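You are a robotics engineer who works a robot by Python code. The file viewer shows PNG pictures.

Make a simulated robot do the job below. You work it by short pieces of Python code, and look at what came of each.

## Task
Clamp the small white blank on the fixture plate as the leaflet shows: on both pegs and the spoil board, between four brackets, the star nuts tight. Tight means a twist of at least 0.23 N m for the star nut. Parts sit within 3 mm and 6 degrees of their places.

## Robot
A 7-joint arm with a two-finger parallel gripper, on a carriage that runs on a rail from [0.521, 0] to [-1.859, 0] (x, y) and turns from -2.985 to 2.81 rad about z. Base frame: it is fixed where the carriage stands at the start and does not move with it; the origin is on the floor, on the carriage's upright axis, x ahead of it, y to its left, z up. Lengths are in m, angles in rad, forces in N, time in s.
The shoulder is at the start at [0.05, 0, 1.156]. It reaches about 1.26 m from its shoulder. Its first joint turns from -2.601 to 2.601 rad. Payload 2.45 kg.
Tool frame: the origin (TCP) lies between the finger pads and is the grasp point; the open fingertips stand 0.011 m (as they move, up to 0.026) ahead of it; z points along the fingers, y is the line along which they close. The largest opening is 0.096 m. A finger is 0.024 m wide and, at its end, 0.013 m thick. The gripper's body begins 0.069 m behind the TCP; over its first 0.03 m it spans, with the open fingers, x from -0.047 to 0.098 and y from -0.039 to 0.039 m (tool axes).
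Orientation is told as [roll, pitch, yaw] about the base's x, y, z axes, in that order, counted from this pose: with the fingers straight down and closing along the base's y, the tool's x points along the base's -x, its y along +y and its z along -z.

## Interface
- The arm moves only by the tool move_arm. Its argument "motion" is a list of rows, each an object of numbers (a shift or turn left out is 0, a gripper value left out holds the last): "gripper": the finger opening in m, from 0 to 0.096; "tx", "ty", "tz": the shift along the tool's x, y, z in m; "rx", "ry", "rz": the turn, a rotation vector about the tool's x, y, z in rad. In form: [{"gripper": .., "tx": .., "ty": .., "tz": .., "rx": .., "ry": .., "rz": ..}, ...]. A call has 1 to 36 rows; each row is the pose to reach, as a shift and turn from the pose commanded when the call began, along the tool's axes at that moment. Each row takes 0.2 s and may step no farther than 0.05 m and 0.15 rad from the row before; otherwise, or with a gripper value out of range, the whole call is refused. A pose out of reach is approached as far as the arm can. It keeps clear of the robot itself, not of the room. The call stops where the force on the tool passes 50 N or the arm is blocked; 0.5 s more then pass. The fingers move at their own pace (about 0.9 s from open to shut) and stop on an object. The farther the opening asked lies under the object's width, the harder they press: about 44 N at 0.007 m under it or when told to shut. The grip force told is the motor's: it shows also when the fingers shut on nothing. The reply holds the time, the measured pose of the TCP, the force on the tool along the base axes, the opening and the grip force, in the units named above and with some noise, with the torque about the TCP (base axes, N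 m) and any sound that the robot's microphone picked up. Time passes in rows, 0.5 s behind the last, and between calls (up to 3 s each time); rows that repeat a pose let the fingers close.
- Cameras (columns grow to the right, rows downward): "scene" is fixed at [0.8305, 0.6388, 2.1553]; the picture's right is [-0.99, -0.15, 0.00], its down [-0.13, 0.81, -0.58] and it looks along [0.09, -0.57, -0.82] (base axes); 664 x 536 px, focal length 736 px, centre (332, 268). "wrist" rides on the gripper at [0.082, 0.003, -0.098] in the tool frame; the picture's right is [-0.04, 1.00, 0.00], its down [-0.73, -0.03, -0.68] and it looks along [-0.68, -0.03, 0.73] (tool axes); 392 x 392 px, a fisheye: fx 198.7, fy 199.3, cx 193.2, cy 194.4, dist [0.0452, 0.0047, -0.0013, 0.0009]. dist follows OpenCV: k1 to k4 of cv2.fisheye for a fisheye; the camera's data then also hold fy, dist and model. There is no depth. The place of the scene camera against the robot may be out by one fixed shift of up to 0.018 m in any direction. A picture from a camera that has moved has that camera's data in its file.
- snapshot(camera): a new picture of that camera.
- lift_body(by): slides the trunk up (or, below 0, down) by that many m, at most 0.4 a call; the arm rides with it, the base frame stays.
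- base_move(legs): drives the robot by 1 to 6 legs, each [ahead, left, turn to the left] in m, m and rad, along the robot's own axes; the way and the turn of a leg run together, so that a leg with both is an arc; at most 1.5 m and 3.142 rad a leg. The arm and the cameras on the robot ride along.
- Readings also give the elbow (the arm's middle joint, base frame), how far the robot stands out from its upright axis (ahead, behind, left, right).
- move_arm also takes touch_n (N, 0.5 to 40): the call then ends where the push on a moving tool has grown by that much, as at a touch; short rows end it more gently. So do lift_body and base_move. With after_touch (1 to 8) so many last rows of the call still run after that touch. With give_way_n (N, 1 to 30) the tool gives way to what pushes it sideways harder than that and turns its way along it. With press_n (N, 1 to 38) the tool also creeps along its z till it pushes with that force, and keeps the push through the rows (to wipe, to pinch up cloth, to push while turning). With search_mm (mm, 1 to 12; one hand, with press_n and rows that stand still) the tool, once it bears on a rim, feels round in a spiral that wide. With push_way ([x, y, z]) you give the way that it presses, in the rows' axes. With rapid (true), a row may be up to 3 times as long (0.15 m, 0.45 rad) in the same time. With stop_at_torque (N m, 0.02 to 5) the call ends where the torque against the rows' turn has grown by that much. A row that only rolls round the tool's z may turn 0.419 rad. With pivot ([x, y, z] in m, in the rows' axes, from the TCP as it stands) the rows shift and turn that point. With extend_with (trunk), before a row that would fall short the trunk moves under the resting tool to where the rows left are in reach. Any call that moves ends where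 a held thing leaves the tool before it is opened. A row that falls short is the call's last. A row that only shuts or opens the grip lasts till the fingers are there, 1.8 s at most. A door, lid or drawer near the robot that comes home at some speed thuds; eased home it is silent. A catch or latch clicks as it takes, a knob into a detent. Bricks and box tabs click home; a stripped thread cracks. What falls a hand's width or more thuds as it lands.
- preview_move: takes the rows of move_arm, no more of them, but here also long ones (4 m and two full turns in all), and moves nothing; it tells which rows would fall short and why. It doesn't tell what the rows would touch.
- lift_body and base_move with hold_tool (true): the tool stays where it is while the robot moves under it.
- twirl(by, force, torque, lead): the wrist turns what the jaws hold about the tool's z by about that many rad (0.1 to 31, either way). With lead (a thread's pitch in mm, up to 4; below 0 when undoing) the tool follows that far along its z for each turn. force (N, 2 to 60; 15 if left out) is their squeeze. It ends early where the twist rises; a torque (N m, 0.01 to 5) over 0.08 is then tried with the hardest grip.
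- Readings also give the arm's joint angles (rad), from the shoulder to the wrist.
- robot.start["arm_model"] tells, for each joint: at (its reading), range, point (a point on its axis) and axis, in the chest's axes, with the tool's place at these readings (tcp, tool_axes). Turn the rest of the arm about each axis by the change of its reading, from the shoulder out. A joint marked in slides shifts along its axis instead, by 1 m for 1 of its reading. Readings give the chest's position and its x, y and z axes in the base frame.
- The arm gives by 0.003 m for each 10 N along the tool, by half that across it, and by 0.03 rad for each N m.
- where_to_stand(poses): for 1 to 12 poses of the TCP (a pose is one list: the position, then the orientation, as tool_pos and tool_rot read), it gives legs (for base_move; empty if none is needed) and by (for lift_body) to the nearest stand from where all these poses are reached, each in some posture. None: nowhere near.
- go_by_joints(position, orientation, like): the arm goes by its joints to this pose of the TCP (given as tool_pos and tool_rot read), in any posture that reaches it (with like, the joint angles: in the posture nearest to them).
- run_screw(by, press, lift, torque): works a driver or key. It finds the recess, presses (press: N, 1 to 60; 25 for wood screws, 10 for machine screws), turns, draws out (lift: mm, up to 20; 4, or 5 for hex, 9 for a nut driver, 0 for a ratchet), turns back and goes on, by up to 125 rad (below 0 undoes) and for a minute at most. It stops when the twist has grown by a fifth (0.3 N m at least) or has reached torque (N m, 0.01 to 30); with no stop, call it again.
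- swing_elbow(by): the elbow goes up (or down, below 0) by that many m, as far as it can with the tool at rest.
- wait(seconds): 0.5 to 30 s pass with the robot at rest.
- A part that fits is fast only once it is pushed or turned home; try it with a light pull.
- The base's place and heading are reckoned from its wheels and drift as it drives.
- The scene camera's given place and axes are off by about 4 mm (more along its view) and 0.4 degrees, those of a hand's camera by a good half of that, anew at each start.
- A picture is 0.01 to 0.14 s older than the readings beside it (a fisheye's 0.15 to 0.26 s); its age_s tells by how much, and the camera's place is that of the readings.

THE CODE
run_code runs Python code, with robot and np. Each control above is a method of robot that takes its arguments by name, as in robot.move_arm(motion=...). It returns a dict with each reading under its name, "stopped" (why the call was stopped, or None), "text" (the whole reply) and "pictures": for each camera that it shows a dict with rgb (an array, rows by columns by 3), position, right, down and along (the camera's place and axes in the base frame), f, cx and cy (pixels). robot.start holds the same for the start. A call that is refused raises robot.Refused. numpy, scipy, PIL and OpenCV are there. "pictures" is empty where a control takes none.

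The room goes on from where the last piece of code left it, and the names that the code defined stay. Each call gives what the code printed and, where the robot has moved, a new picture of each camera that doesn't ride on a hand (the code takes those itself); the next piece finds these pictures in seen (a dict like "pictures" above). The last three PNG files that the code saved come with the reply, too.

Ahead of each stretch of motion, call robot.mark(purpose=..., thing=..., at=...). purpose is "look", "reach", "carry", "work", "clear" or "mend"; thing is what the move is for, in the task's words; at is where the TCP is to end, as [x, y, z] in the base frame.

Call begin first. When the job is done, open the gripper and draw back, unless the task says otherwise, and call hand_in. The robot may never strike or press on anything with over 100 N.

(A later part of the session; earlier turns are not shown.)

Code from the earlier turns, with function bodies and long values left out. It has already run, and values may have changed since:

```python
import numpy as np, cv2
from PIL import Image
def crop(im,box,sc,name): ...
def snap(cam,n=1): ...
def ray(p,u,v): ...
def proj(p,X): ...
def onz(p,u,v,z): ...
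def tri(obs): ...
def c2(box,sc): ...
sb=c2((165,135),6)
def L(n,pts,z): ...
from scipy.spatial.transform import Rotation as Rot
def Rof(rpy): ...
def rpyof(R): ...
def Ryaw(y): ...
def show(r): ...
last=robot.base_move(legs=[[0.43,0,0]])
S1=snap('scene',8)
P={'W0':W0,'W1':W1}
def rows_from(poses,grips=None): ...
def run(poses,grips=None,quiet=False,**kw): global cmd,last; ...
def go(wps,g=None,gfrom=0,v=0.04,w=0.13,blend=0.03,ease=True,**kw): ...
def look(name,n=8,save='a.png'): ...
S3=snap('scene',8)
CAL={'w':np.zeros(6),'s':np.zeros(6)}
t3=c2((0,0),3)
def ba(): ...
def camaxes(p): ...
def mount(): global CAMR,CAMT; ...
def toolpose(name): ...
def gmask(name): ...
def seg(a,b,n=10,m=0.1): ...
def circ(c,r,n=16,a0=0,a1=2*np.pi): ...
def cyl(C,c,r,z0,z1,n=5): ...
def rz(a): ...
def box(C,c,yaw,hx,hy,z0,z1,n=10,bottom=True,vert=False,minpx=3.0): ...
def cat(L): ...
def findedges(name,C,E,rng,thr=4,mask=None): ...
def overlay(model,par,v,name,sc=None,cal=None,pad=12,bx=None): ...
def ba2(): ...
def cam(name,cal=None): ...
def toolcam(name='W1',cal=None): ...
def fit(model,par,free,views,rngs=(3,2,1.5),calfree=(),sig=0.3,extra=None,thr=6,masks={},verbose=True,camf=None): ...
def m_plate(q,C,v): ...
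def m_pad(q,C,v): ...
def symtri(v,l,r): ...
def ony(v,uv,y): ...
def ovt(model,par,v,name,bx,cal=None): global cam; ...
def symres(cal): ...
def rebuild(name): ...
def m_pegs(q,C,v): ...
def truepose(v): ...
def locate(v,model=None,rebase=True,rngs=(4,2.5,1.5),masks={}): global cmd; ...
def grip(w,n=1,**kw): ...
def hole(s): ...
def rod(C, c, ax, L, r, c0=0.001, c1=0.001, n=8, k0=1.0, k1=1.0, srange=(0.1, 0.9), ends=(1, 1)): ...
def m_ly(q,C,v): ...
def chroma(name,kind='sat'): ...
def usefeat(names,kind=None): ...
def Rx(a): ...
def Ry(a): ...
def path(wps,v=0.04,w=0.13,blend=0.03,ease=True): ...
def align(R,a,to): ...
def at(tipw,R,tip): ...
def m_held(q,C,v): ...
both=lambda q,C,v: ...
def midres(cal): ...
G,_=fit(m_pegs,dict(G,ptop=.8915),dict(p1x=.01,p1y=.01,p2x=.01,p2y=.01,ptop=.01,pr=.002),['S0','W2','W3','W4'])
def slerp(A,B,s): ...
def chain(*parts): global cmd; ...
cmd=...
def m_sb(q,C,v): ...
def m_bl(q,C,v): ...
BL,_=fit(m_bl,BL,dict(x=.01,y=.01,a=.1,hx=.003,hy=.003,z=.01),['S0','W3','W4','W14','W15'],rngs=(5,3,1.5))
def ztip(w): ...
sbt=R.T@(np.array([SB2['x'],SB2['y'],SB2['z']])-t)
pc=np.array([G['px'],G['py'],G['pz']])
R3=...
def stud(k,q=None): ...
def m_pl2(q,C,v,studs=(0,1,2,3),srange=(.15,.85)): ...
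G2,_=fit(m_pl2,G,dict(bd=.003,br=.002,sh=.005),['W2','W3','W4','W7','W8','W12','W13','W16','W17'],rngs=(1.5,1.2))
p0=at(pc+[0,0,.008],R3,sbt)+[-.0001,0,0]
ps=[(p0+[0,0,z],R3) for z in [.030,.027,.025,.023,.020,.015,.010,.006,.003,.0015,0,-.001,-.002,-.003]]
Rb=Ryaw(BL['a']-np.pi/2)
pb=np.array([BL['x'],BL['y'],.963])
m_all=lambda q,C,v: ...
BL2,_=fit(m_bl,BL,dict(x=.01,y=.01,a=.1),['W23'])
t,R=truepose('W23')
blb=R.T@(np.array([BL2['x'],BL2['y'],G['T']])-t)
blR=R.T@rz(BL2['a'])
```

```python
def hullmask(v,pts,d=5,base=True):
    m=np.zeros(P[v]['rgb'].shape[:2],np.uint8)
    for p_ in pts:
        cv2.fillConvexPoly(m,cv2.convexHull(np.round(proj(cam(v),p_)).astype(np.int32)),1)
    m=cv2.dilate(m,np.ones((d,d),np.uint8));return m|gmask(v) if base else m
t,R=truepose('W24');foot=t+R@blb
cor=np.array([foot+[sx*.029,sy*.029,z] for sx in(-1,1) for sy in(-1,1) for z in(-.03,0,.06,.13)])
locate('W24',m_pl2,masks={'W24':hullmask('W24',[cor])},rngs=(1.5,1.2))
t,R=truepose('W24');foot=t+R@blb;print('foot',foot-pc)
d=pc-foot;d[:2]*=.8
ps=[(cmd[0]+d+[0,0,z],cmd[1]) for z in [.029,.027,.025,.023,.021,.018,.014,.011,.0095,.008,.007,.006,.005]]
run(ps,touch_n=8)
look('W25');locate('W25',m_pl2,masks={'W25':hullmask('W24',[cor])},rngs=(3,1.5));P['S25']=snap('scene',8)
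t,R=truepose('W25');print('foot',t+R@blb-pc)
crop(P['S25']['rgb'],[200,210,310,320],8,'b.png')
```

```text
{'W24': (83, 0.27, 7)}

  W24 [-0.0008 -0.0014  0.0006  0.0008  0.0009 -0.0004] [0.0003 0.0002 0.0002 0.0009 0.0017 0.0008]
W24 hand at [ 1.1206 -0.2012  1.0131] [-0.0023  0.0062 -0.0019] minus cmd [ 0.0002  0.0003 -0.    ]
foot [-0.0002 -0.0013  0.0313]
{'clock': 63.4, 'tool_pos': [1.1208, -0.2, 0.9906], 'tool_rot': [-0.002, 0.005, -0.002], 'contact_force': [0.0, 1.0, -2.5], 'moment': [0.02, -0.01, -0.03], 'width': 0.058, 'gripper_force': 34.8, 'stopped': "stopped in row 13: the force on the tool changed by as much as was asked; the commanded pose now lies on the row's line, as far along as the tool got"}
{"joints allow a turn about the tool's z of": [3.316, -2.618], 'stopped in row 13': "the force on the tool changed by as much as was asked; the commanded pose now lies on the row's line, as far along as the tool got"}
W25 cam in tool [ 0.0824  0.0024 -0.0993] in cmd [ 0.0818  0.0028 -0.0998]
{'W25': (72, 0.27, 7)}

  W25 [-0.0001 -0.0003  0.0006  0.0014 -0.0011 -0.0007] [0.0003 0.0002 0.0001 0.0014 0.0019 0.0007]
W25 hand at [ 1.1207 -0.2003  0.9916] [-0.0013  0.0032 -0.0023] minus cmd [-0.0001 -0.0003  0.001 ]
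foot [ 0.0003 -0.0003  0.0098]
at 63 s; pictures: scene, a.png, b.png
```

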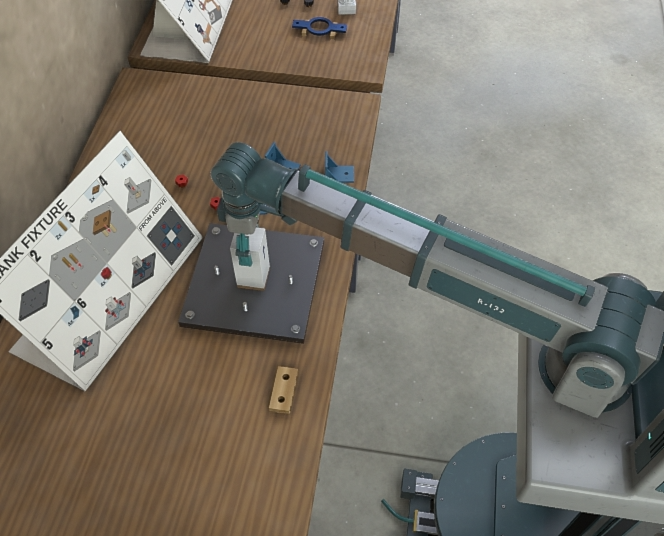

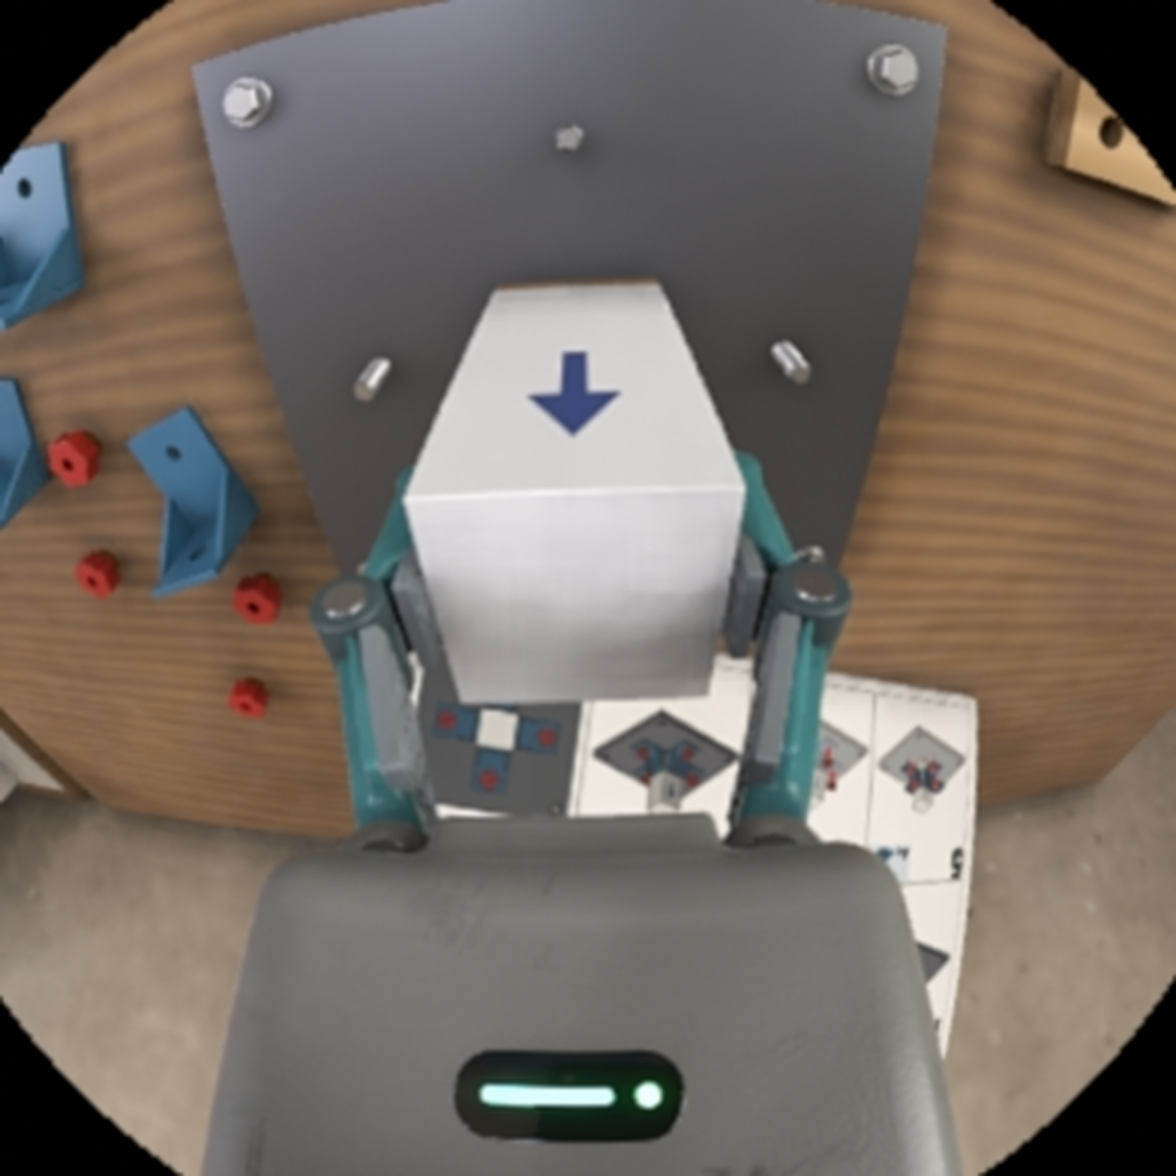

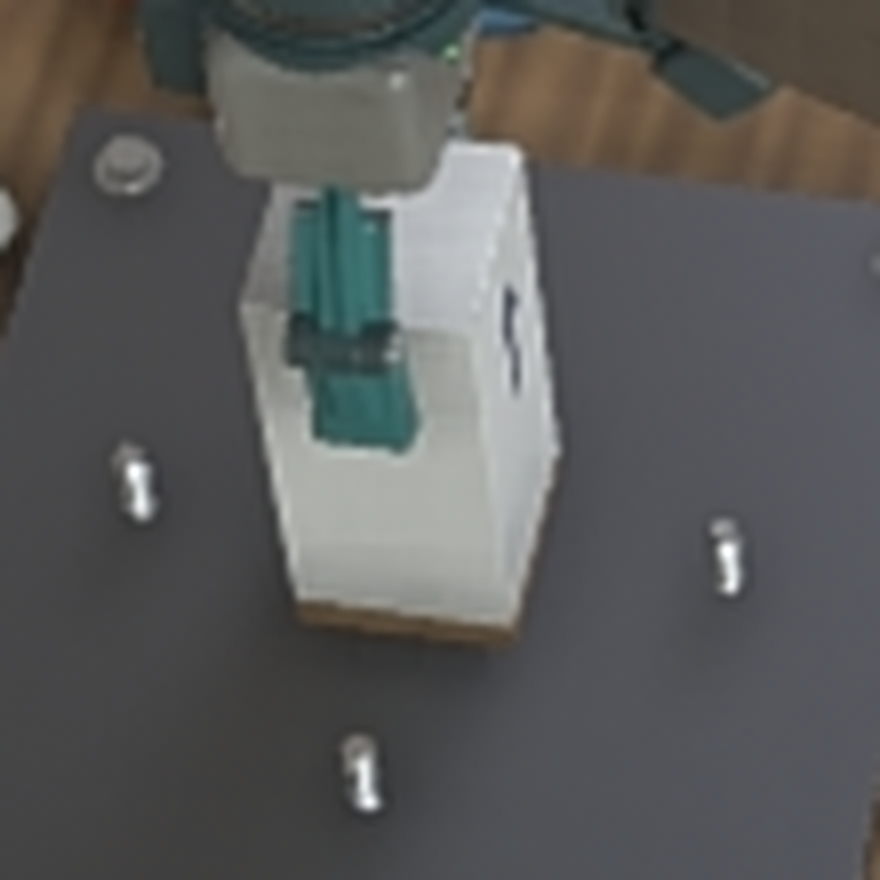

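```python
from scipy.spatial import ConvexHull
def hits(o,X,planes):
    d=X-o;out=np.zeros(len(X),bool)
    for E in planes:
        den=d@E[:,:3].T;num=-(E[:,:3]@o+E[:,3]);den=np.where(np.abs(den)<1e-12,1e-12,den);s=num/den
        out|=np.where(den<0,s,-np.inf).max(1)<np.where(den>0,s,np.inf).min(1)
    return out
def bplanes(x0,x1,y0,y1,z0,z1): return np.array([[-1,0,0,x0],[1,0,0,-x1],[0,-1,0,y0],[0,1,0,-y1],[0,0,-1,z0],[0,0,1,-z1]],float)
def bracket(C,p,R,q,n=5):
    L,W,H,t,g,gh=q['L'],q['W']/2,q['H'],q['t'],q['g'],q['gh'];E=[]
    for s in(-1,1):
        y=s*W;E+=[seg([0,y,0],[L,y,0],n+2),seg([g,y,t],[L,y,t],n),seg([0,y,0],[0,y,H],n),seg([t,y,gh],[g,y,t],n),seg([t,y-s*t,gh],[g,y-s*t,t],n)]
    for x,z in[(0,0),(0,H),(t,H),(L,0),(L,t)]: E+=[seg([x,-W,z],[x,W,z],n+1)]
    E=np.vstack(E);o=R.T@(C['position']-p)
    sl=np.array([gh-t,0,g-t]);sl=np.r_[sl,-sl@[g,0,t]]
    PLN=[bplanes(0,L,-W,W,0,t),bplanes(0,t,-W,W,0,H),np.vstack([bplanes(0,L,W-t,W,0,H),sl]),np.vstack([bplanes(0,L,-W,t-W,0,H),sl])]
    nn=np.cross(E[:,:3]-o,E[:,3:]);nn/=np.linalg.norm(nn,axis=1)[:,None]
    ok=hits(o,E[:,:3]+2e-5*nn,PLN)^hits(o,E[:,:3]-2e-5*nn,PLN)
    E=np.c_[E,ok]
    return np.c_[p+E[:,:3]@R.T,E[:,3:6]@R.T,E[:,6]]
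def brhole(C,p,R,q):
    E=circ([q['hx'],0,q['t']],q['hr'],12);return np.c_[p+E[:,:3]@R.T,E[:,3:6]@R.T,np.ones(len(E))]
BR=dict(L=.068,W=.05,H=.055,t=.004,g=.032,gh=.054,hx=.0505,hr=.0047)
C0=cam('S0')
for k,(u1,u2,u3) in enumerate([[sb(608,368),sb(617,467),sb(437,487)],[sb(815,177),sb(762,263),sb(610,219)],[sb(1024,374),sb(975,466),sb(817,422)],[sb(1133,186),sb(1135,283),sb(965,285)]]):
    A,B,D=onz(C0,*u1,.854),onz(C0,*u2,.852),onz(C0,*u3,.850);d=B-D;an=np.arctan2(d[1],d[0]);o=(A+B)/2-rz(an)@[.068,0,0]
    BR.update({f'x{k}':o[0],f'y{k}':o[1],f'a{k}':an%(2*np.pi)})
print(tri([(C0,*sb(968,97)),(cam('W1'),*t3(664,504))]))
def m_brs(q,C,v): return cat([bracket(C,np.array([q[f'x{k}'],q[f'y{k}'],G['T']]),rz(q[f'a{k}']),q) for k in range(4)])
vs=['S0','W1','W2','W7','W24','W25'];usefeat(vs,'blue')
fr={f'{a}{k}':s for k in range(4) for a,s in zip('xya',(.01,.01,.1))};fr.update(L=.005,W=.005,H=.01,g=.01,gh=.01,t=.002)
BR,_=fit(m_brs,BR,fr,vs,rngs=(5,3,2,1.5),thr=10)
overlay(m_brs,BR,'S0','a.png');overlay(m_brs,BR,'W2','b.png');overlay(m_brs,BR,'W1','c.png');usefeat(vs)
```

```text
(array([ 1.0217, -0.5539,  0.9056]), [array([-0.4, -0.4]), array([ 0.3, -0.7])])
{'S0': (136, 0.21, 20), 'W1': (86, 0.29, 13), 'W2': (73, 0.2, 4), 'W7': (34, 0.2, 3), 'W24': (62, 0.2, 3), 'W25': (54, 0.19, 3)}
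x0=1.2035(0.0001)  y0=-0.3987(0.0002)  a0=3.3986(0.0042)  x1=1.1549(0.0002)  y1=-0.5424(0.0002)  a1=2.9182(0.0058)  x2=1.0563(0.0001)  y2=-0.4520(0.0002)  a2=2.9203(0.0049)  x3=1.0208(0.0002)  y3=-0.5300(0.0002)  a3=3.2911(0.0047)  L=0.0671(0.0001)  W=0.0505(0.0002)  H=0.0555(0.0002)  g=0.0293(0.0004)  gh=0.0421(0.0008)  t=0.0039(0.0002)
a.png [222, 129, 364, 227] 7
b.png [0, 72, 111, 247] 5
c.png [198, 103, 301, 241] 7
at 63 s; pictures: a.png, b.png, c.png
```

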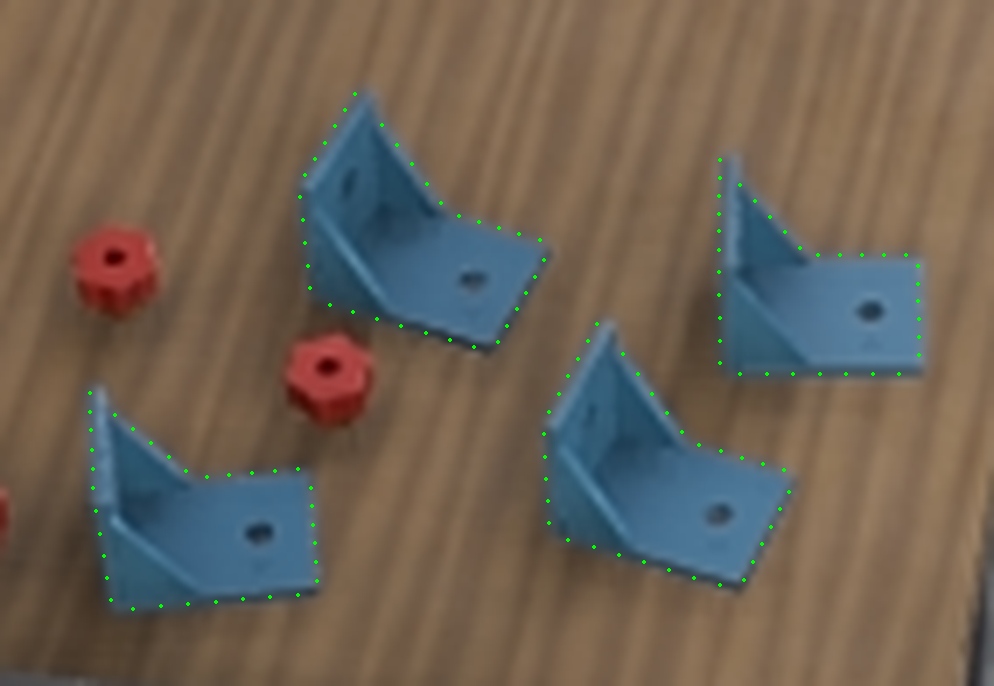

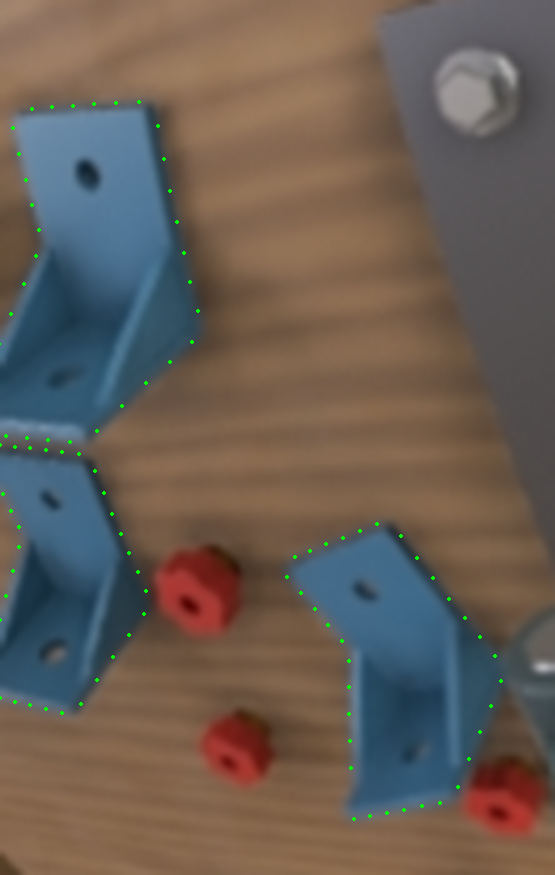

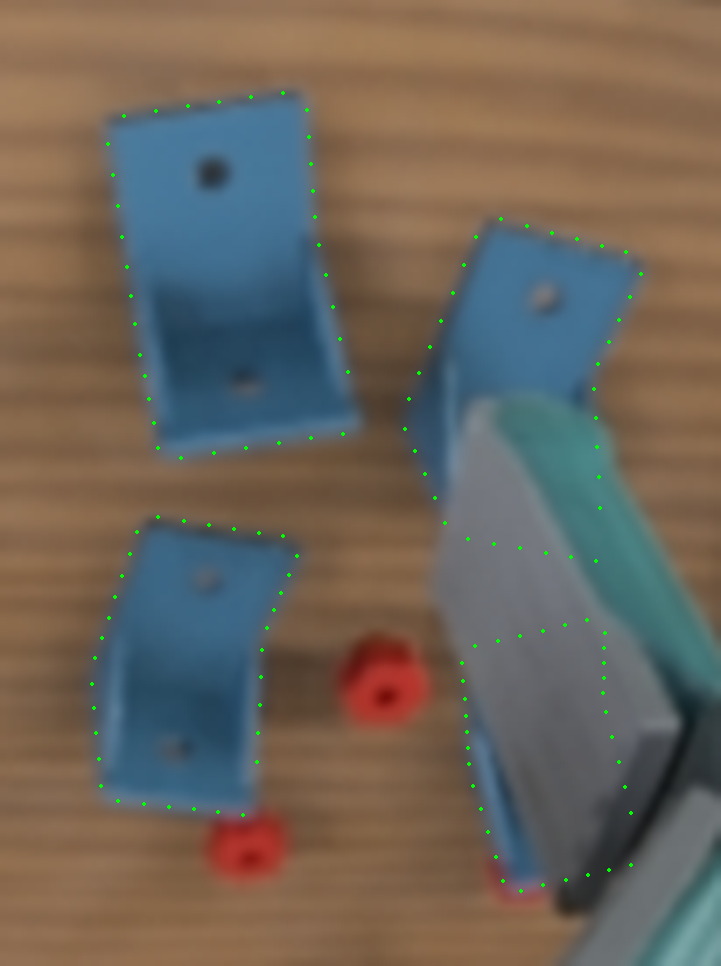

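```python
def wire(b,n=8):
    x0,x1,y0,y1,z0,z1=b;E=[]
    for y in(y0,y1):
        for z in(z0,z1):E.append(seg([x0,y,z],[x1,y,z],n,0))
    for x in(x0,x1):
        for z in(z0,z1):E.append(seg([x,y0,z],[x,y1,z],n,0))
        for y in(y0,y1):E.append(seg([x,y,z0],[x,y,z1],n,0))
    return np.vstack(E)
HB=[(-.026,.026,-.039,.039,-.115,-.072),(-.047,-.026,-.016,.016,-.125,-.09)]
def m_hand(q,C,v):
    t,R=truepose('W'+v[1:]);E=np.vstack([wire(b) for b in HB]);return np.c_[t+E[:,:3]@R.T,E[:,3:]@R.T,np.ones(len(E))]
def sheet(ims,name,cols=3):
    w_=max(i.size[0] for i in ims);h_=max(i.size[1] for i in ims);I=Image.new('RGB',(w_*min(cols,len(ims)),h_*((len(ims)+cols-1)//cols)))
    for k,i in enumerate(ims): I.paste(i,(k%cols*w_,k//cols*h_))
    I.save(name)
sheet([overlay(m_hand,{},v,None,sc=7) for v in['S1','S3','S7','S14','S25','S12']],'a.png')
def zoom(v,X,r=14,sc=12):
    u=np.round(proj(cam(v),X)).astype(int);return Image.fromarray(P[v]['rgb']).crop((u[0]-r,u[1]-r,u[0]+r,u[1]+r)).resize((2*r*sc,2*r*sc),Image.LANCZOS)
NU=[onz(C0,*u,.868) for u in[sb(98,263),sb(307,398),sb(440,184),sb(623,278)]];print(NU)
sheet([zoom(v,NU[k]-[0,0,.008],18,10) for v,k in[('W12',1),('W13',1),('W21',1),('W9',0),('W24',3),('W17',1)]],'b.png')
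print('leaflet top',tri([(C0,120.3,130.7),(cam('W8'),*t3(1095,857))]))
```

```text
Traceback (most recent call last):
  File "code37", line 17, in <module>
    sheet([overlay(m_hand,{},v,None,sc=7) for v in['S1','S3','S7','S14','S25','S12']],'a.png')
           ~~~~~~~^^^^^^^^^^^^^^^^^^^^^^^
  File "code11", line 96, in overlay
    C=cam(v,cal);E=model(par,C,v);u=proj(C,E[E[:,6]>0,:3]);im=P[v]['rgb']
  File "code12", line 6, in cam
    p=_cam0(name,cal); d=cal.get(name)
  File "code10", line 9, in cam
    p=dict(P[name]); c=cal['w'] if p.get('model')=='fisheye' else cal['s']
           ~^^^^^^
KeyError: 'S1'
at 63 s; pictures: none, as the robot has not moved
```

```python
P['S1']=S1;P['S3']=S3
sheet([overlay(m_hand,{},v,None,sc=6) for v in['S1','S3','S7','S14','S25','S12']],'a.png')
def zoom(v,X,r=14,sc=12):
    u=np.round(proj(cam(v),X)).astype(int);return Image.fromarray(P[v]['rgb']).crop((u[0]-r,u[1]-r,u[0]+r,u[1]+r)).resize((2*r*sc,2*r*sc),Image.LANCZOS)
NU=[onz(C0,*u,.868) for u in[sb(98,263),sb(307,398),sb(440,184),sb(623,278)]];print(NU)
sheet([zoom(v,NU[k]-[0,0,.008],18,10) for v,k in[('W12',1),('W13',1),('W21',1),('W9',0),('W24',3),('W17',1)]],'b.png')
print('leaflet top',tri([(C0,120.3,130.7),(cam('W8'),*t3(1095,857))]))
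```

```text
[array([ 1.3486, -0.4504,  0.868 ]), array([ 1.2513, -0.3955,  0.868 ]), array([ 1.2259, -0.511 ,  0.868 ]), array([ 1.1444, -0.4732,  0.868 ])]
leaflet top (array([ 1.4018, -0.3425,  1.1166]), [array([-1.3,  0.8]), array([-1.1,  0.3])])
at 63 s; pictures: a.png, b.png
```

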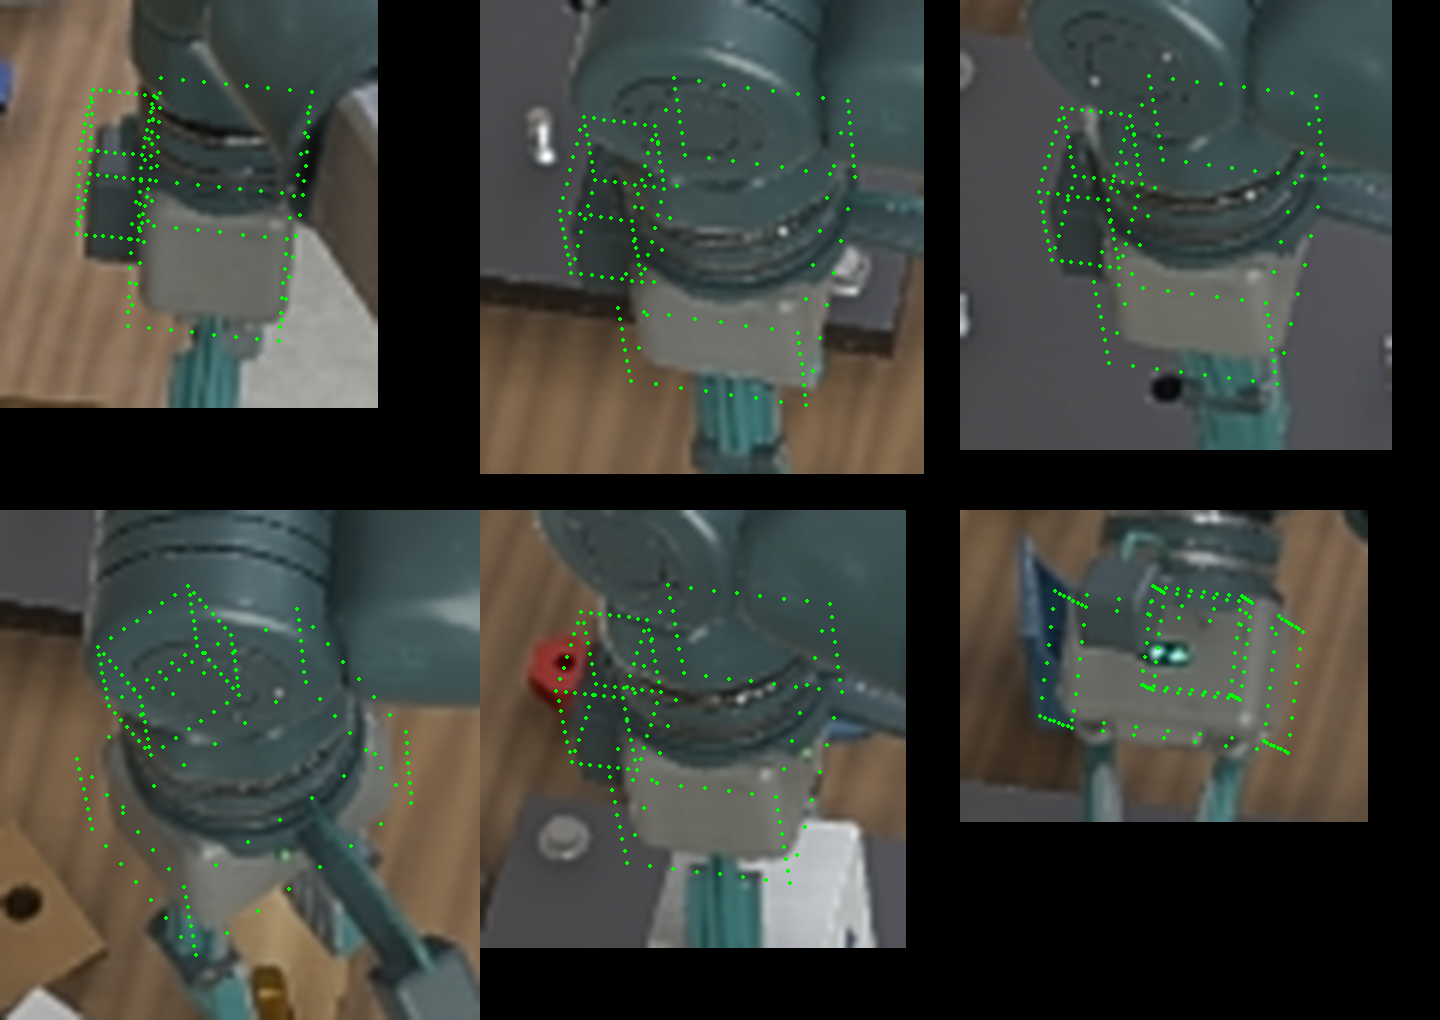

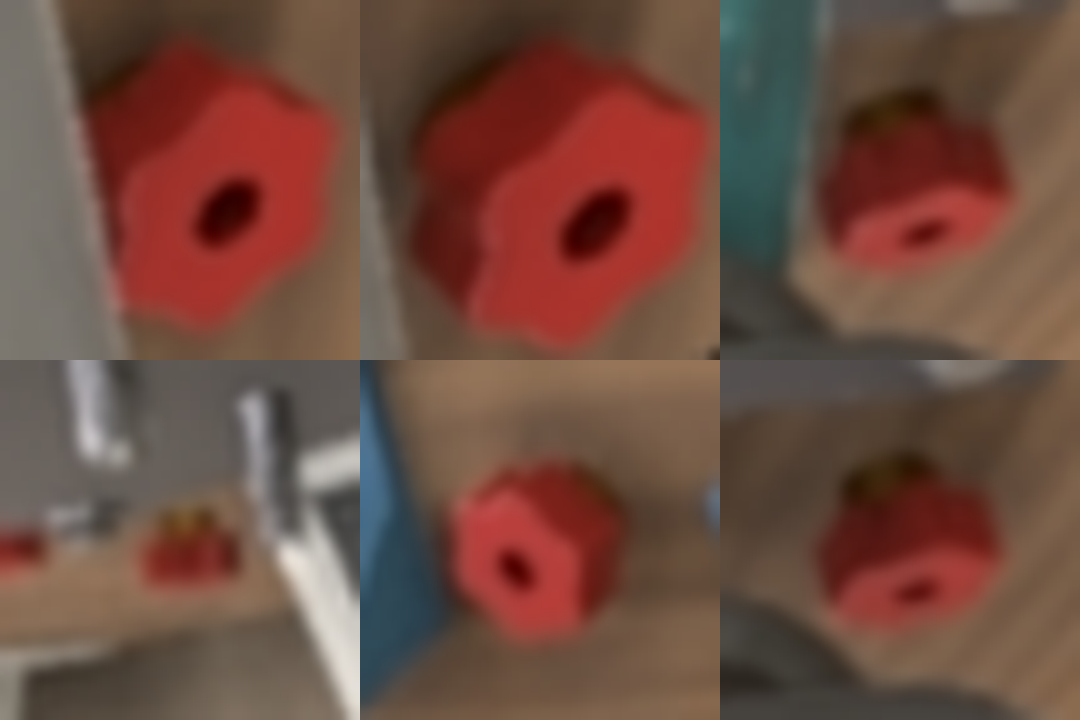

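```python
def boxpts(b,step=.006):
    ax=[np.linspace(b[2*i],b[2*i+1],max(2,int(np.ceil((b[2*i+1]-b[2*i])/step))+1)) for i in range(3)]
    X=np.stack(np.meshgrid(*ax,indexing='ij'),-1);m=np.ones(X.shape[:3],bool);m[1:-1,1:-1,1:-1]=False;return X[m]
def handpts(w):
    zt=ztip(w);B={'body':(-.025,.025,-.039,.039,-.115,-.069),'block':(-.047,-.025,-.016,.016,-.125,-.081),'cam':(.072,.110,-.016,.022,-.128,-.086),'strut':(.025,.08,-.008,.012,-.135,-.1),'wrist':(-.036,.036,-.036,.036,-.25,-.115)}
    for s,n in((1,'+'),(-1,'-')):
        B['finger'+n]=(-.012,.012,*sorted([s*w/2,s*(w/2+.014)]),zt-.04,zt);B['knuckle'+n]=(-.016,.016,*sorted([s*w/2,s*(w/2+.022)]),zt-.062,zt-.04)
    return {k:boxpts(b) for k,b in B.items()}
def wbox(p,yaw,b):
    E=bplanes(*b);n=E[:,:3]@rz(yaw).T;return np.c_[n,E[:,3]-n@np.array(p)]
l0=onz(C0,202.5,238.5,.85);l1=onz(C0,85,391,.85);lt=np.array([1.4018,-.3425,1.1166])-l0;lb=lt*[2,2,0]
OBST={'blank':wbox(pc,0,(-.0295,.0295,-.0295,.0295,0,.138)),'plate':wbox(pc,0,(-.13,.13,-.13,.13,-.02,0)),'table':np.array([[0,0,1,-.85]]),
      'leaflet':ConvexHull([l+o for l in(l0,l1) for o in(0,lt,lb)]).equations}
for k in range(4):
    OBST[f'stud{k}']=wbox(stud(k),0,(-.004,.004,-.004,.004,0,.024))
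    NU[k]=onz(C0,*proj(C0,NU[k]),.873);OBST[f'nut{k}']=wbox(NU[k],0,(-.015,.015,-.015,.015,-.023,0))
def setbr(k,p,a):
    OBST[f'br{k}f']=wbox(p,a,(0,.067,-.025,.025,0,.004));OBST[f'br{k}w']=wbox(p,a,(0,.004,-.025,.025,0,.055))
    for s in(-1,1): OBST[f'br{k}g{s}']=ConvexHull([p+rz(a)@[x,s*y,z] for x,z in[(0,0),(.03,0),(.03,.004),(.004,.042),(0,.042)] for y in(.021,.025)]).equations
def brp(k): return np.array([BR[f'x{k}'],BR[f'y{k}'],G['T']]),BR[f'a{k}']
for k in range(4): setbr(k,*brp(k))
def check(ps,w,held=None,skip=(),lim=.015):
    H=handpts(w)
    if held is not None: H['held']=held
    res={};prev=(cmd[0],cmd[1])
    for i,(p,R) in enumerate(ps):
        for s in(.33,.66,1):
            pp_=prev[0]+(p-prev[0])*s;RR=slerp(prev[1],R,s)
            for hn,X in H.items():
                W_=pp_+X@RR.T
                for on,E in OBST.items():
                    if any(on.startswith(k) for k in skip): continue
                    d=(W_@E[:,:3].T+E[:,3]).max(1).min()
                    if d<res.get((hn,on),(lim,))[0]: res[(hn,on)]=(round(d,4),i)
        prev=(p,R)
    print(len(ps),'rows; near:',[(k,float(v[0]),v[1]) for k,v in sorted(res.items(),key=lambda kv:kv[1])]);return min([v[0] for v in res.values()]+[lim])
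TILT=np.radians(20)
RbT=Ry(TILT)@Ryaw(np.pi)      # tool axes in the bracket's frame
pbT=np.array([.017,0,.0095])-RbT[:,2]*ztip(.05)
print(RbT,pbT)
def brgrasp(k): p,a=brp(k);return p+rz(a)@pbT,rz(a)@RbT
cmd[1]=Rof([-.0015,.002,-.001])
pg,Rg=brgrasp(3)
ps=path([(cmd[0]+[0,0,.075],cmd[1]),(cmd[0]+[-.03,-.08,.075],slerp(cmd[1],Rg,.25)),(pg+[0,0,.08],Rg),(pg+[0,0,.035],Rg)],blend=.022)
if check(ps,.072)>.003:
    robot.mark(purpose='clear',thing='white blank',at=(cmd[0]+[0,0,.07]).tolist())
    grip(.072)
    robot.mark(purpose='reach',thing='first bracket',at=pg.tolist())
    run(ps);look('W26');P['S26']=snap('scene',8)
    usefeat(['W26'],'blue');locate('W26',lambda q,C,v:m_brs(BR,C,v));overlay(m_brs,BR,'W26','b.png')
```

```text
[[ 0.9397 -0.     -0.342 ]
 [-0.     -1.      0.    ]
 [-0.342   0.     -0.9397]] [0.0251 0.     0.0318]
16 rows; near: [(('finger+', 'blank'), 0.0061, 0), (('finger-', 'blank'), 0.0068, 0), (('knuckle+', 'blank'), 0.0102, 0), (('knuckle-', 'blank'), 0.0103, 0), (('finger+', 'br3w'), 0.011, 14), (('finger-', 'br3w'), 0.011, 15), (('finger+', 'br3g-1'), 0.011, 15), (('finger-', 'br3g1'), 0.011, 15)]
{'clock': 64.2, 'tool_pos': [1.1208, -0.2, 0.9906], 'tool_rot': [-0.002, 0.005, -0.002], 'contact_force': [-0.3, 0.0, 0.3], 'moment': [-0.02, 0.03, -0.01], 'width': 0.0717, 'gripper_force': 0.2, 'stopped': None}
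{'mean force': [-0.07, -0.18, -0.56], "joints allow a turn about the tool's z of": [3.316, -2.618]}
{'clock': 67.9, 'tool_pos': [0.9967, -0.5332, 0.9171], 'tool_rot': [0.002, -0.347, 0.15], 'contact_force': [0.6, -0.9, 0.0], 'moment': [0.0, 0.03, 0.0], 'width': 0.0717, 'gripper_force': 0.1, 'stopped': None}
{"joints allow a turn about the tool's z of": [4.014, -1.92]}
W26 cam in tool [ 0.0818  0.0023 -0.0974] in cmd [ 0.0808  0.0025 -0.0975]
{'W26': (77, 0.21, 2)}

  W26 [ 0.001  -0.0005 -0.0006 -0.0048 -0.0053 -0.0006] [0.0001 0.0001 0.0002 0.0014 0.0014 0.0007]
W26 hand at [ 0.9978 -0.5336  0.9164] [-0.0046 -0.3511  0.1536] minus cmd [ 0.0018  0.0001 -0.0006]
b.png [141, 56, 323, 254] 5
at 68 s; pictures: scene, a.png, b.png
```

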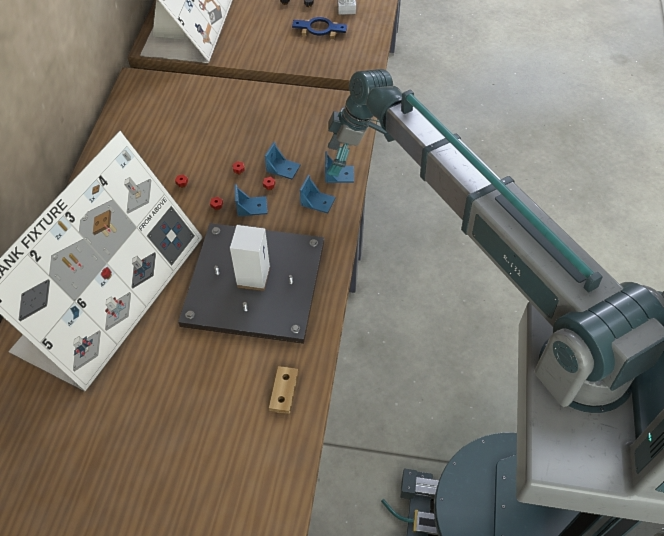

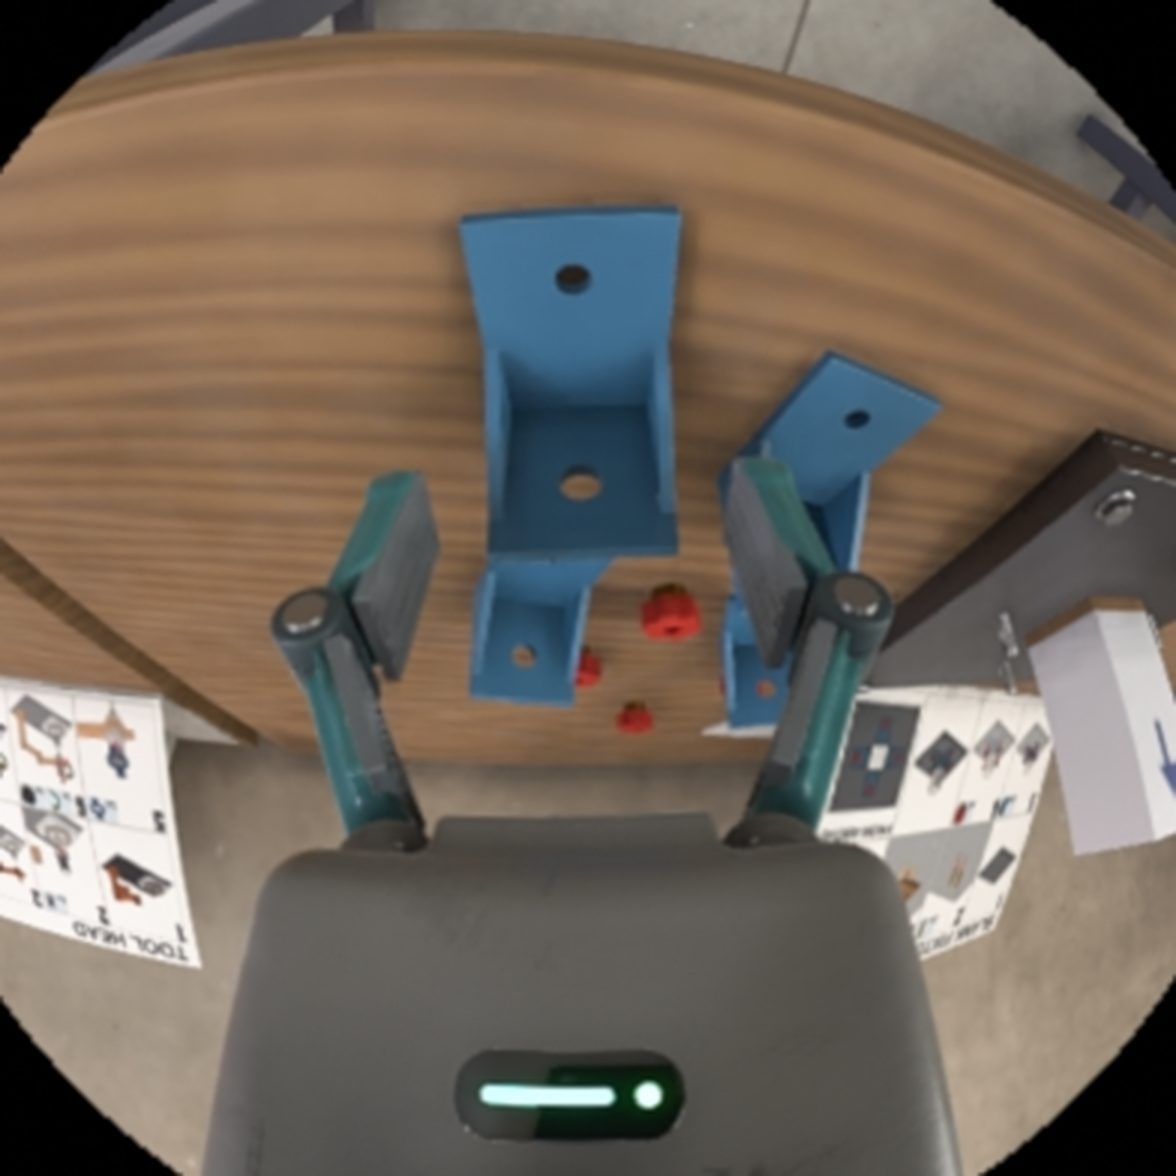

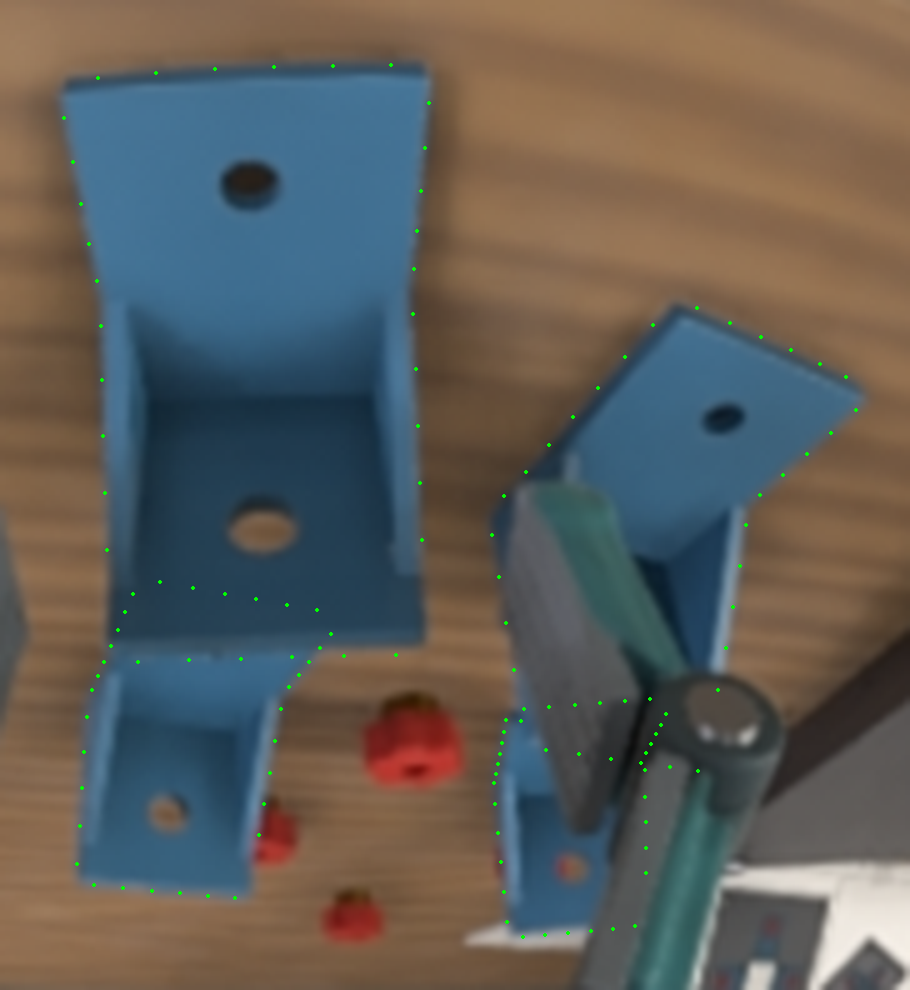

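```python
usefeat(['W26'])
go([(pg,Rg)],v=.016)
grip(.0442)
look('W27',save=None);locate('W27',lambda q,C,v:cat([m_brs(BR,C,v)]))
def m_b1(q,C,v):
    p=np.array([q['x'],q['y'],q['z']]);R=rz(q['a'])@Ry(q['b'])@Rx(q['c'])
    return cat([bracket(C,p,R,q,7),brhole(C,p,R,q)])
B1=dict(BR,x=BR['x3'],y=BR['y3'],z=G['T'],a=BR['a3'],b=0.,c=0.,W=.05,t=.004,hr=.0044)
B1,_=fit(m_b1,B1,dict(x=.005,y=.005,z=.0007,a=.05,L=.002,W=.001,H=.002,hx=.003,hr=.001),['W27'])
overlay(m_b1,B1,'W27','a.png');
_=fit(m_b1,B1,dict(x=.005,y=.005,z=.0007,a=.05,L=.002,W=.001,H=.002,hx=.003,hr=.001),['W26'])
```

```text
{'clock': 69.2, 'tool_pos': [0.9953, -0.5335, 0.8834], 'tool_rot': [0.002, -0.347, 0.15], 'contact_force': [0.0, -0.7, 0.1], 'moment': [0.01, 0.01, -0.03], 'width': 0.0717, 'gripper_force': 0.0, 'stopped': None}
{"joints allow a turn about the tool's z of": [4.014, -1.92]}
{'clock': 70.6, 'tool_pos': [0.9953, -0.5334, 0.8835], 'tool_rot': [0.002, -0.347, 0.15], 'contact_force': [-0.1, -0.3, 0.0], 'moment': [0.0, 0.04, -0.02], 'width': 0.0497, 'gripper_force': 25.9, 'stopped': None}
{'mean force': [-0.15, 0.59, -0.01], "joints allow a turn about the tool's z of": [4.014, -1.92]}
W27 cam in tool [ 0.0832  0.0034 -0.0983] in cmd [ 0.0831  0.0037 -0.1002]
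{'W27': (47, 0.3, 8)}

  W27 [-0.0025 -0.0009 -0.0005 -0.0066 -0.0031  0.0049] [0.0002 0.0001 0.0002 0.0016 0.0015 0.0013]
W27 hand at [ 0.9925 -0.534   0.8831] [-0.0061 -0.3497  0.1584] minus cmd [-0.0035 -0.0003  0.0012]
{'W27': (39, 0.09, 0)}
x=1.0203(0.0016)  y=-0.5299(0.0003)  z=0.8502(0.0006)  a=3.2965(0.0047)  L=0.0666(0.0015)  W=0.0507(0.0004)  H=0.0546(0.0007)  hx=0.0512(0.0015)  hr=0.0045(0.0001)
a.png [135, 90, 244, 241] 6
{'W26': (56, 0.1, 0)}
x=1.0216(0.0008)  y=-0.5299(0.0001)  z=0.8501(0.0007)  a=3.2931(0.0022)  L=0.0662(0.0007)  W=0.0502(0.0003)  H=0.0538(0.0005)  hx=0.0503(0.0007)  hr=0.0043(0.0001)
at 71 s; pictures: scene, a.png
```

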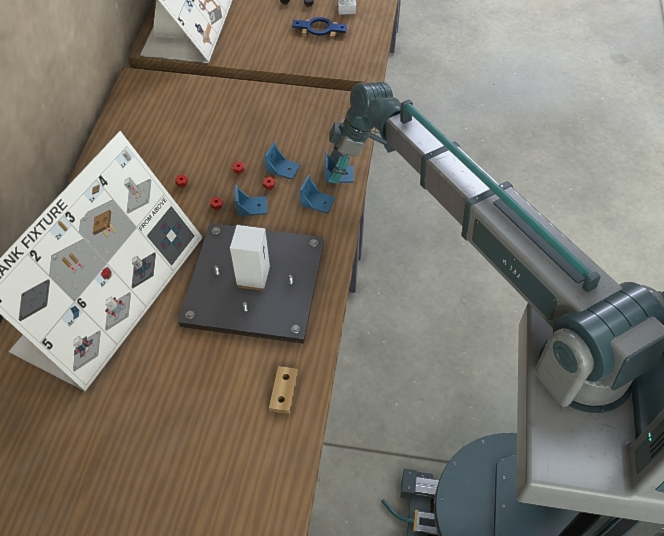

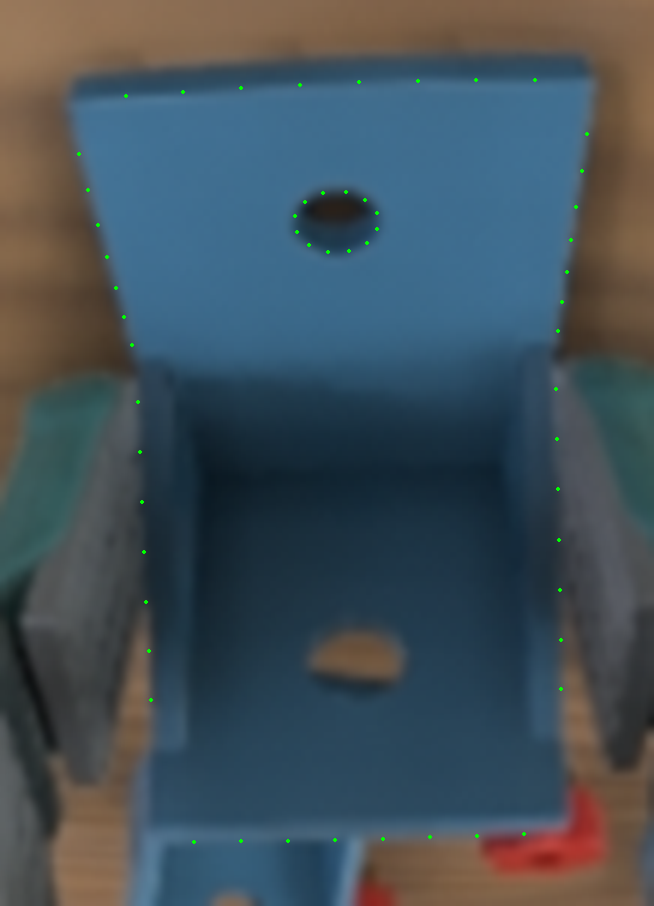

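```python
def m_brx(C,p,R,q):
    E=np.vstack([seg([q['L'],-q['W']/2,q['t']],[q['L'],q['W']/2,q['t']],8),seg([q['t'],-q['W']/2,q['H']],[q['t'],q['W']/2,q['H']],6)])
    return cat([bracket(C,p,R,q,7),brhole(C,p,R,q),np.c_[p+E[:,:3]@R.T,E[:,3:6]@R.T]])
def m_b1(q,C,v): return m_brx(C,np.array([q['x'],q['y'],q['z']]),rz(q['a'])@Ry(q['b'])@Rx(q['c']),q)
CAL['W27']=CAL['W26'].copy()
B1=dict(BR,x=BR['x3'],y=BR['y3'],z=G['T'],a=BR['a3'],b=0.,c=0.,W=.05,t=.004,hr=.0044,L=.0665,H=.0545)
B1,c=fit(m_b1,B1,dict(x=.005,y=.005,a=.05,L=.002,W=.0005,H=.002,hx=.003,hr=.001,t=.0005),['W26','W27'],calfree=['W26','W27'],rngs=(2.5,1.5,1.2));CAL.update(c)
overlay(m_b1,B1,'W27','c.png');
def inhand(v,q):
    t,R=truepose(v);return R.T@(np.array([q['x'],q['y'],q['z']])-t),R.T@rz(q['a'])@Ry(q['b'])@Rx(q['c'])
bp,bR=inhand('W27',B1);print(bp,-RbT.T@pbT,Rot.from_matrix(RbT@bR).as_rotvec())
BPTS=np.vstack([boxpts((0,.067,-.025,.025,0,.004)),boxpts((0,.004,-.025,.025,0,.055))])
def brtarget(k,dr,dz):
    Rw=rz(G['pa']+k*np.pi/2);pw=stud(k)+Rw@[dr-B1['hx'],0,dz];R=Rw@bR.T;return pw-R@bp,R
cmd[0]=truepose('W27')[0]
for n in list(OBST):
    if n.startswith('br3'): del OBST[n]
ps=path([(cmd[0]+[0,0,.08],cmd[1]),brtarget(2,.02,.06),brtarget(2,.004,.032)],blend=.02)
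check(ps,.05,bp+BPTS@bR.T)
```

```text
{'W26': (70, 0.1, 0), 'W27': (54, 0.1, 3)}
x=1.0203(0.0010)  y=-0.5293(0.0007)  a=3.2889(0.0030)  L=0.0678(0.0005)  W=0.0504(0.0003)  H=0.0546(0.0004)  hx=0.0498(0.0005)  hr=0.0044(0.0001)  t=0.0044(0.0001)
  W26 [ 0.     -0.      0.0004  0.0006  0.0003 -0.0007] [0.0007 0.0007 0.0007 0.0026 0.0029 0.0026]
  W27 [ 0.      0.     -0.0012 -0.001   0.0019  0.0007] [0.0007 0.0007 0.0005 0.0026 0.0028 0.0026]
c.png [134, 86, 245, 241] 6
[-0.0132 -0.0001  0.0391] [-0.0127  0.      0.0384] [ 0.0006  0.0035 -0.0048]
15 rows; near: [(('held', 'blank'), 0.0047, 14), (('held', 'table'), 0.0055, 0), (('held', 'stud2'), 0.008, 14), (('finger-', 'blank'), 0.0109, 14), (('finger+', 'blank'), 0.0111, 14), (('finger+', 'table'), 0.0115, 0), (('finger-', 'table'), 0.0115, 0)]
at 71 s; pictures: c.png
```

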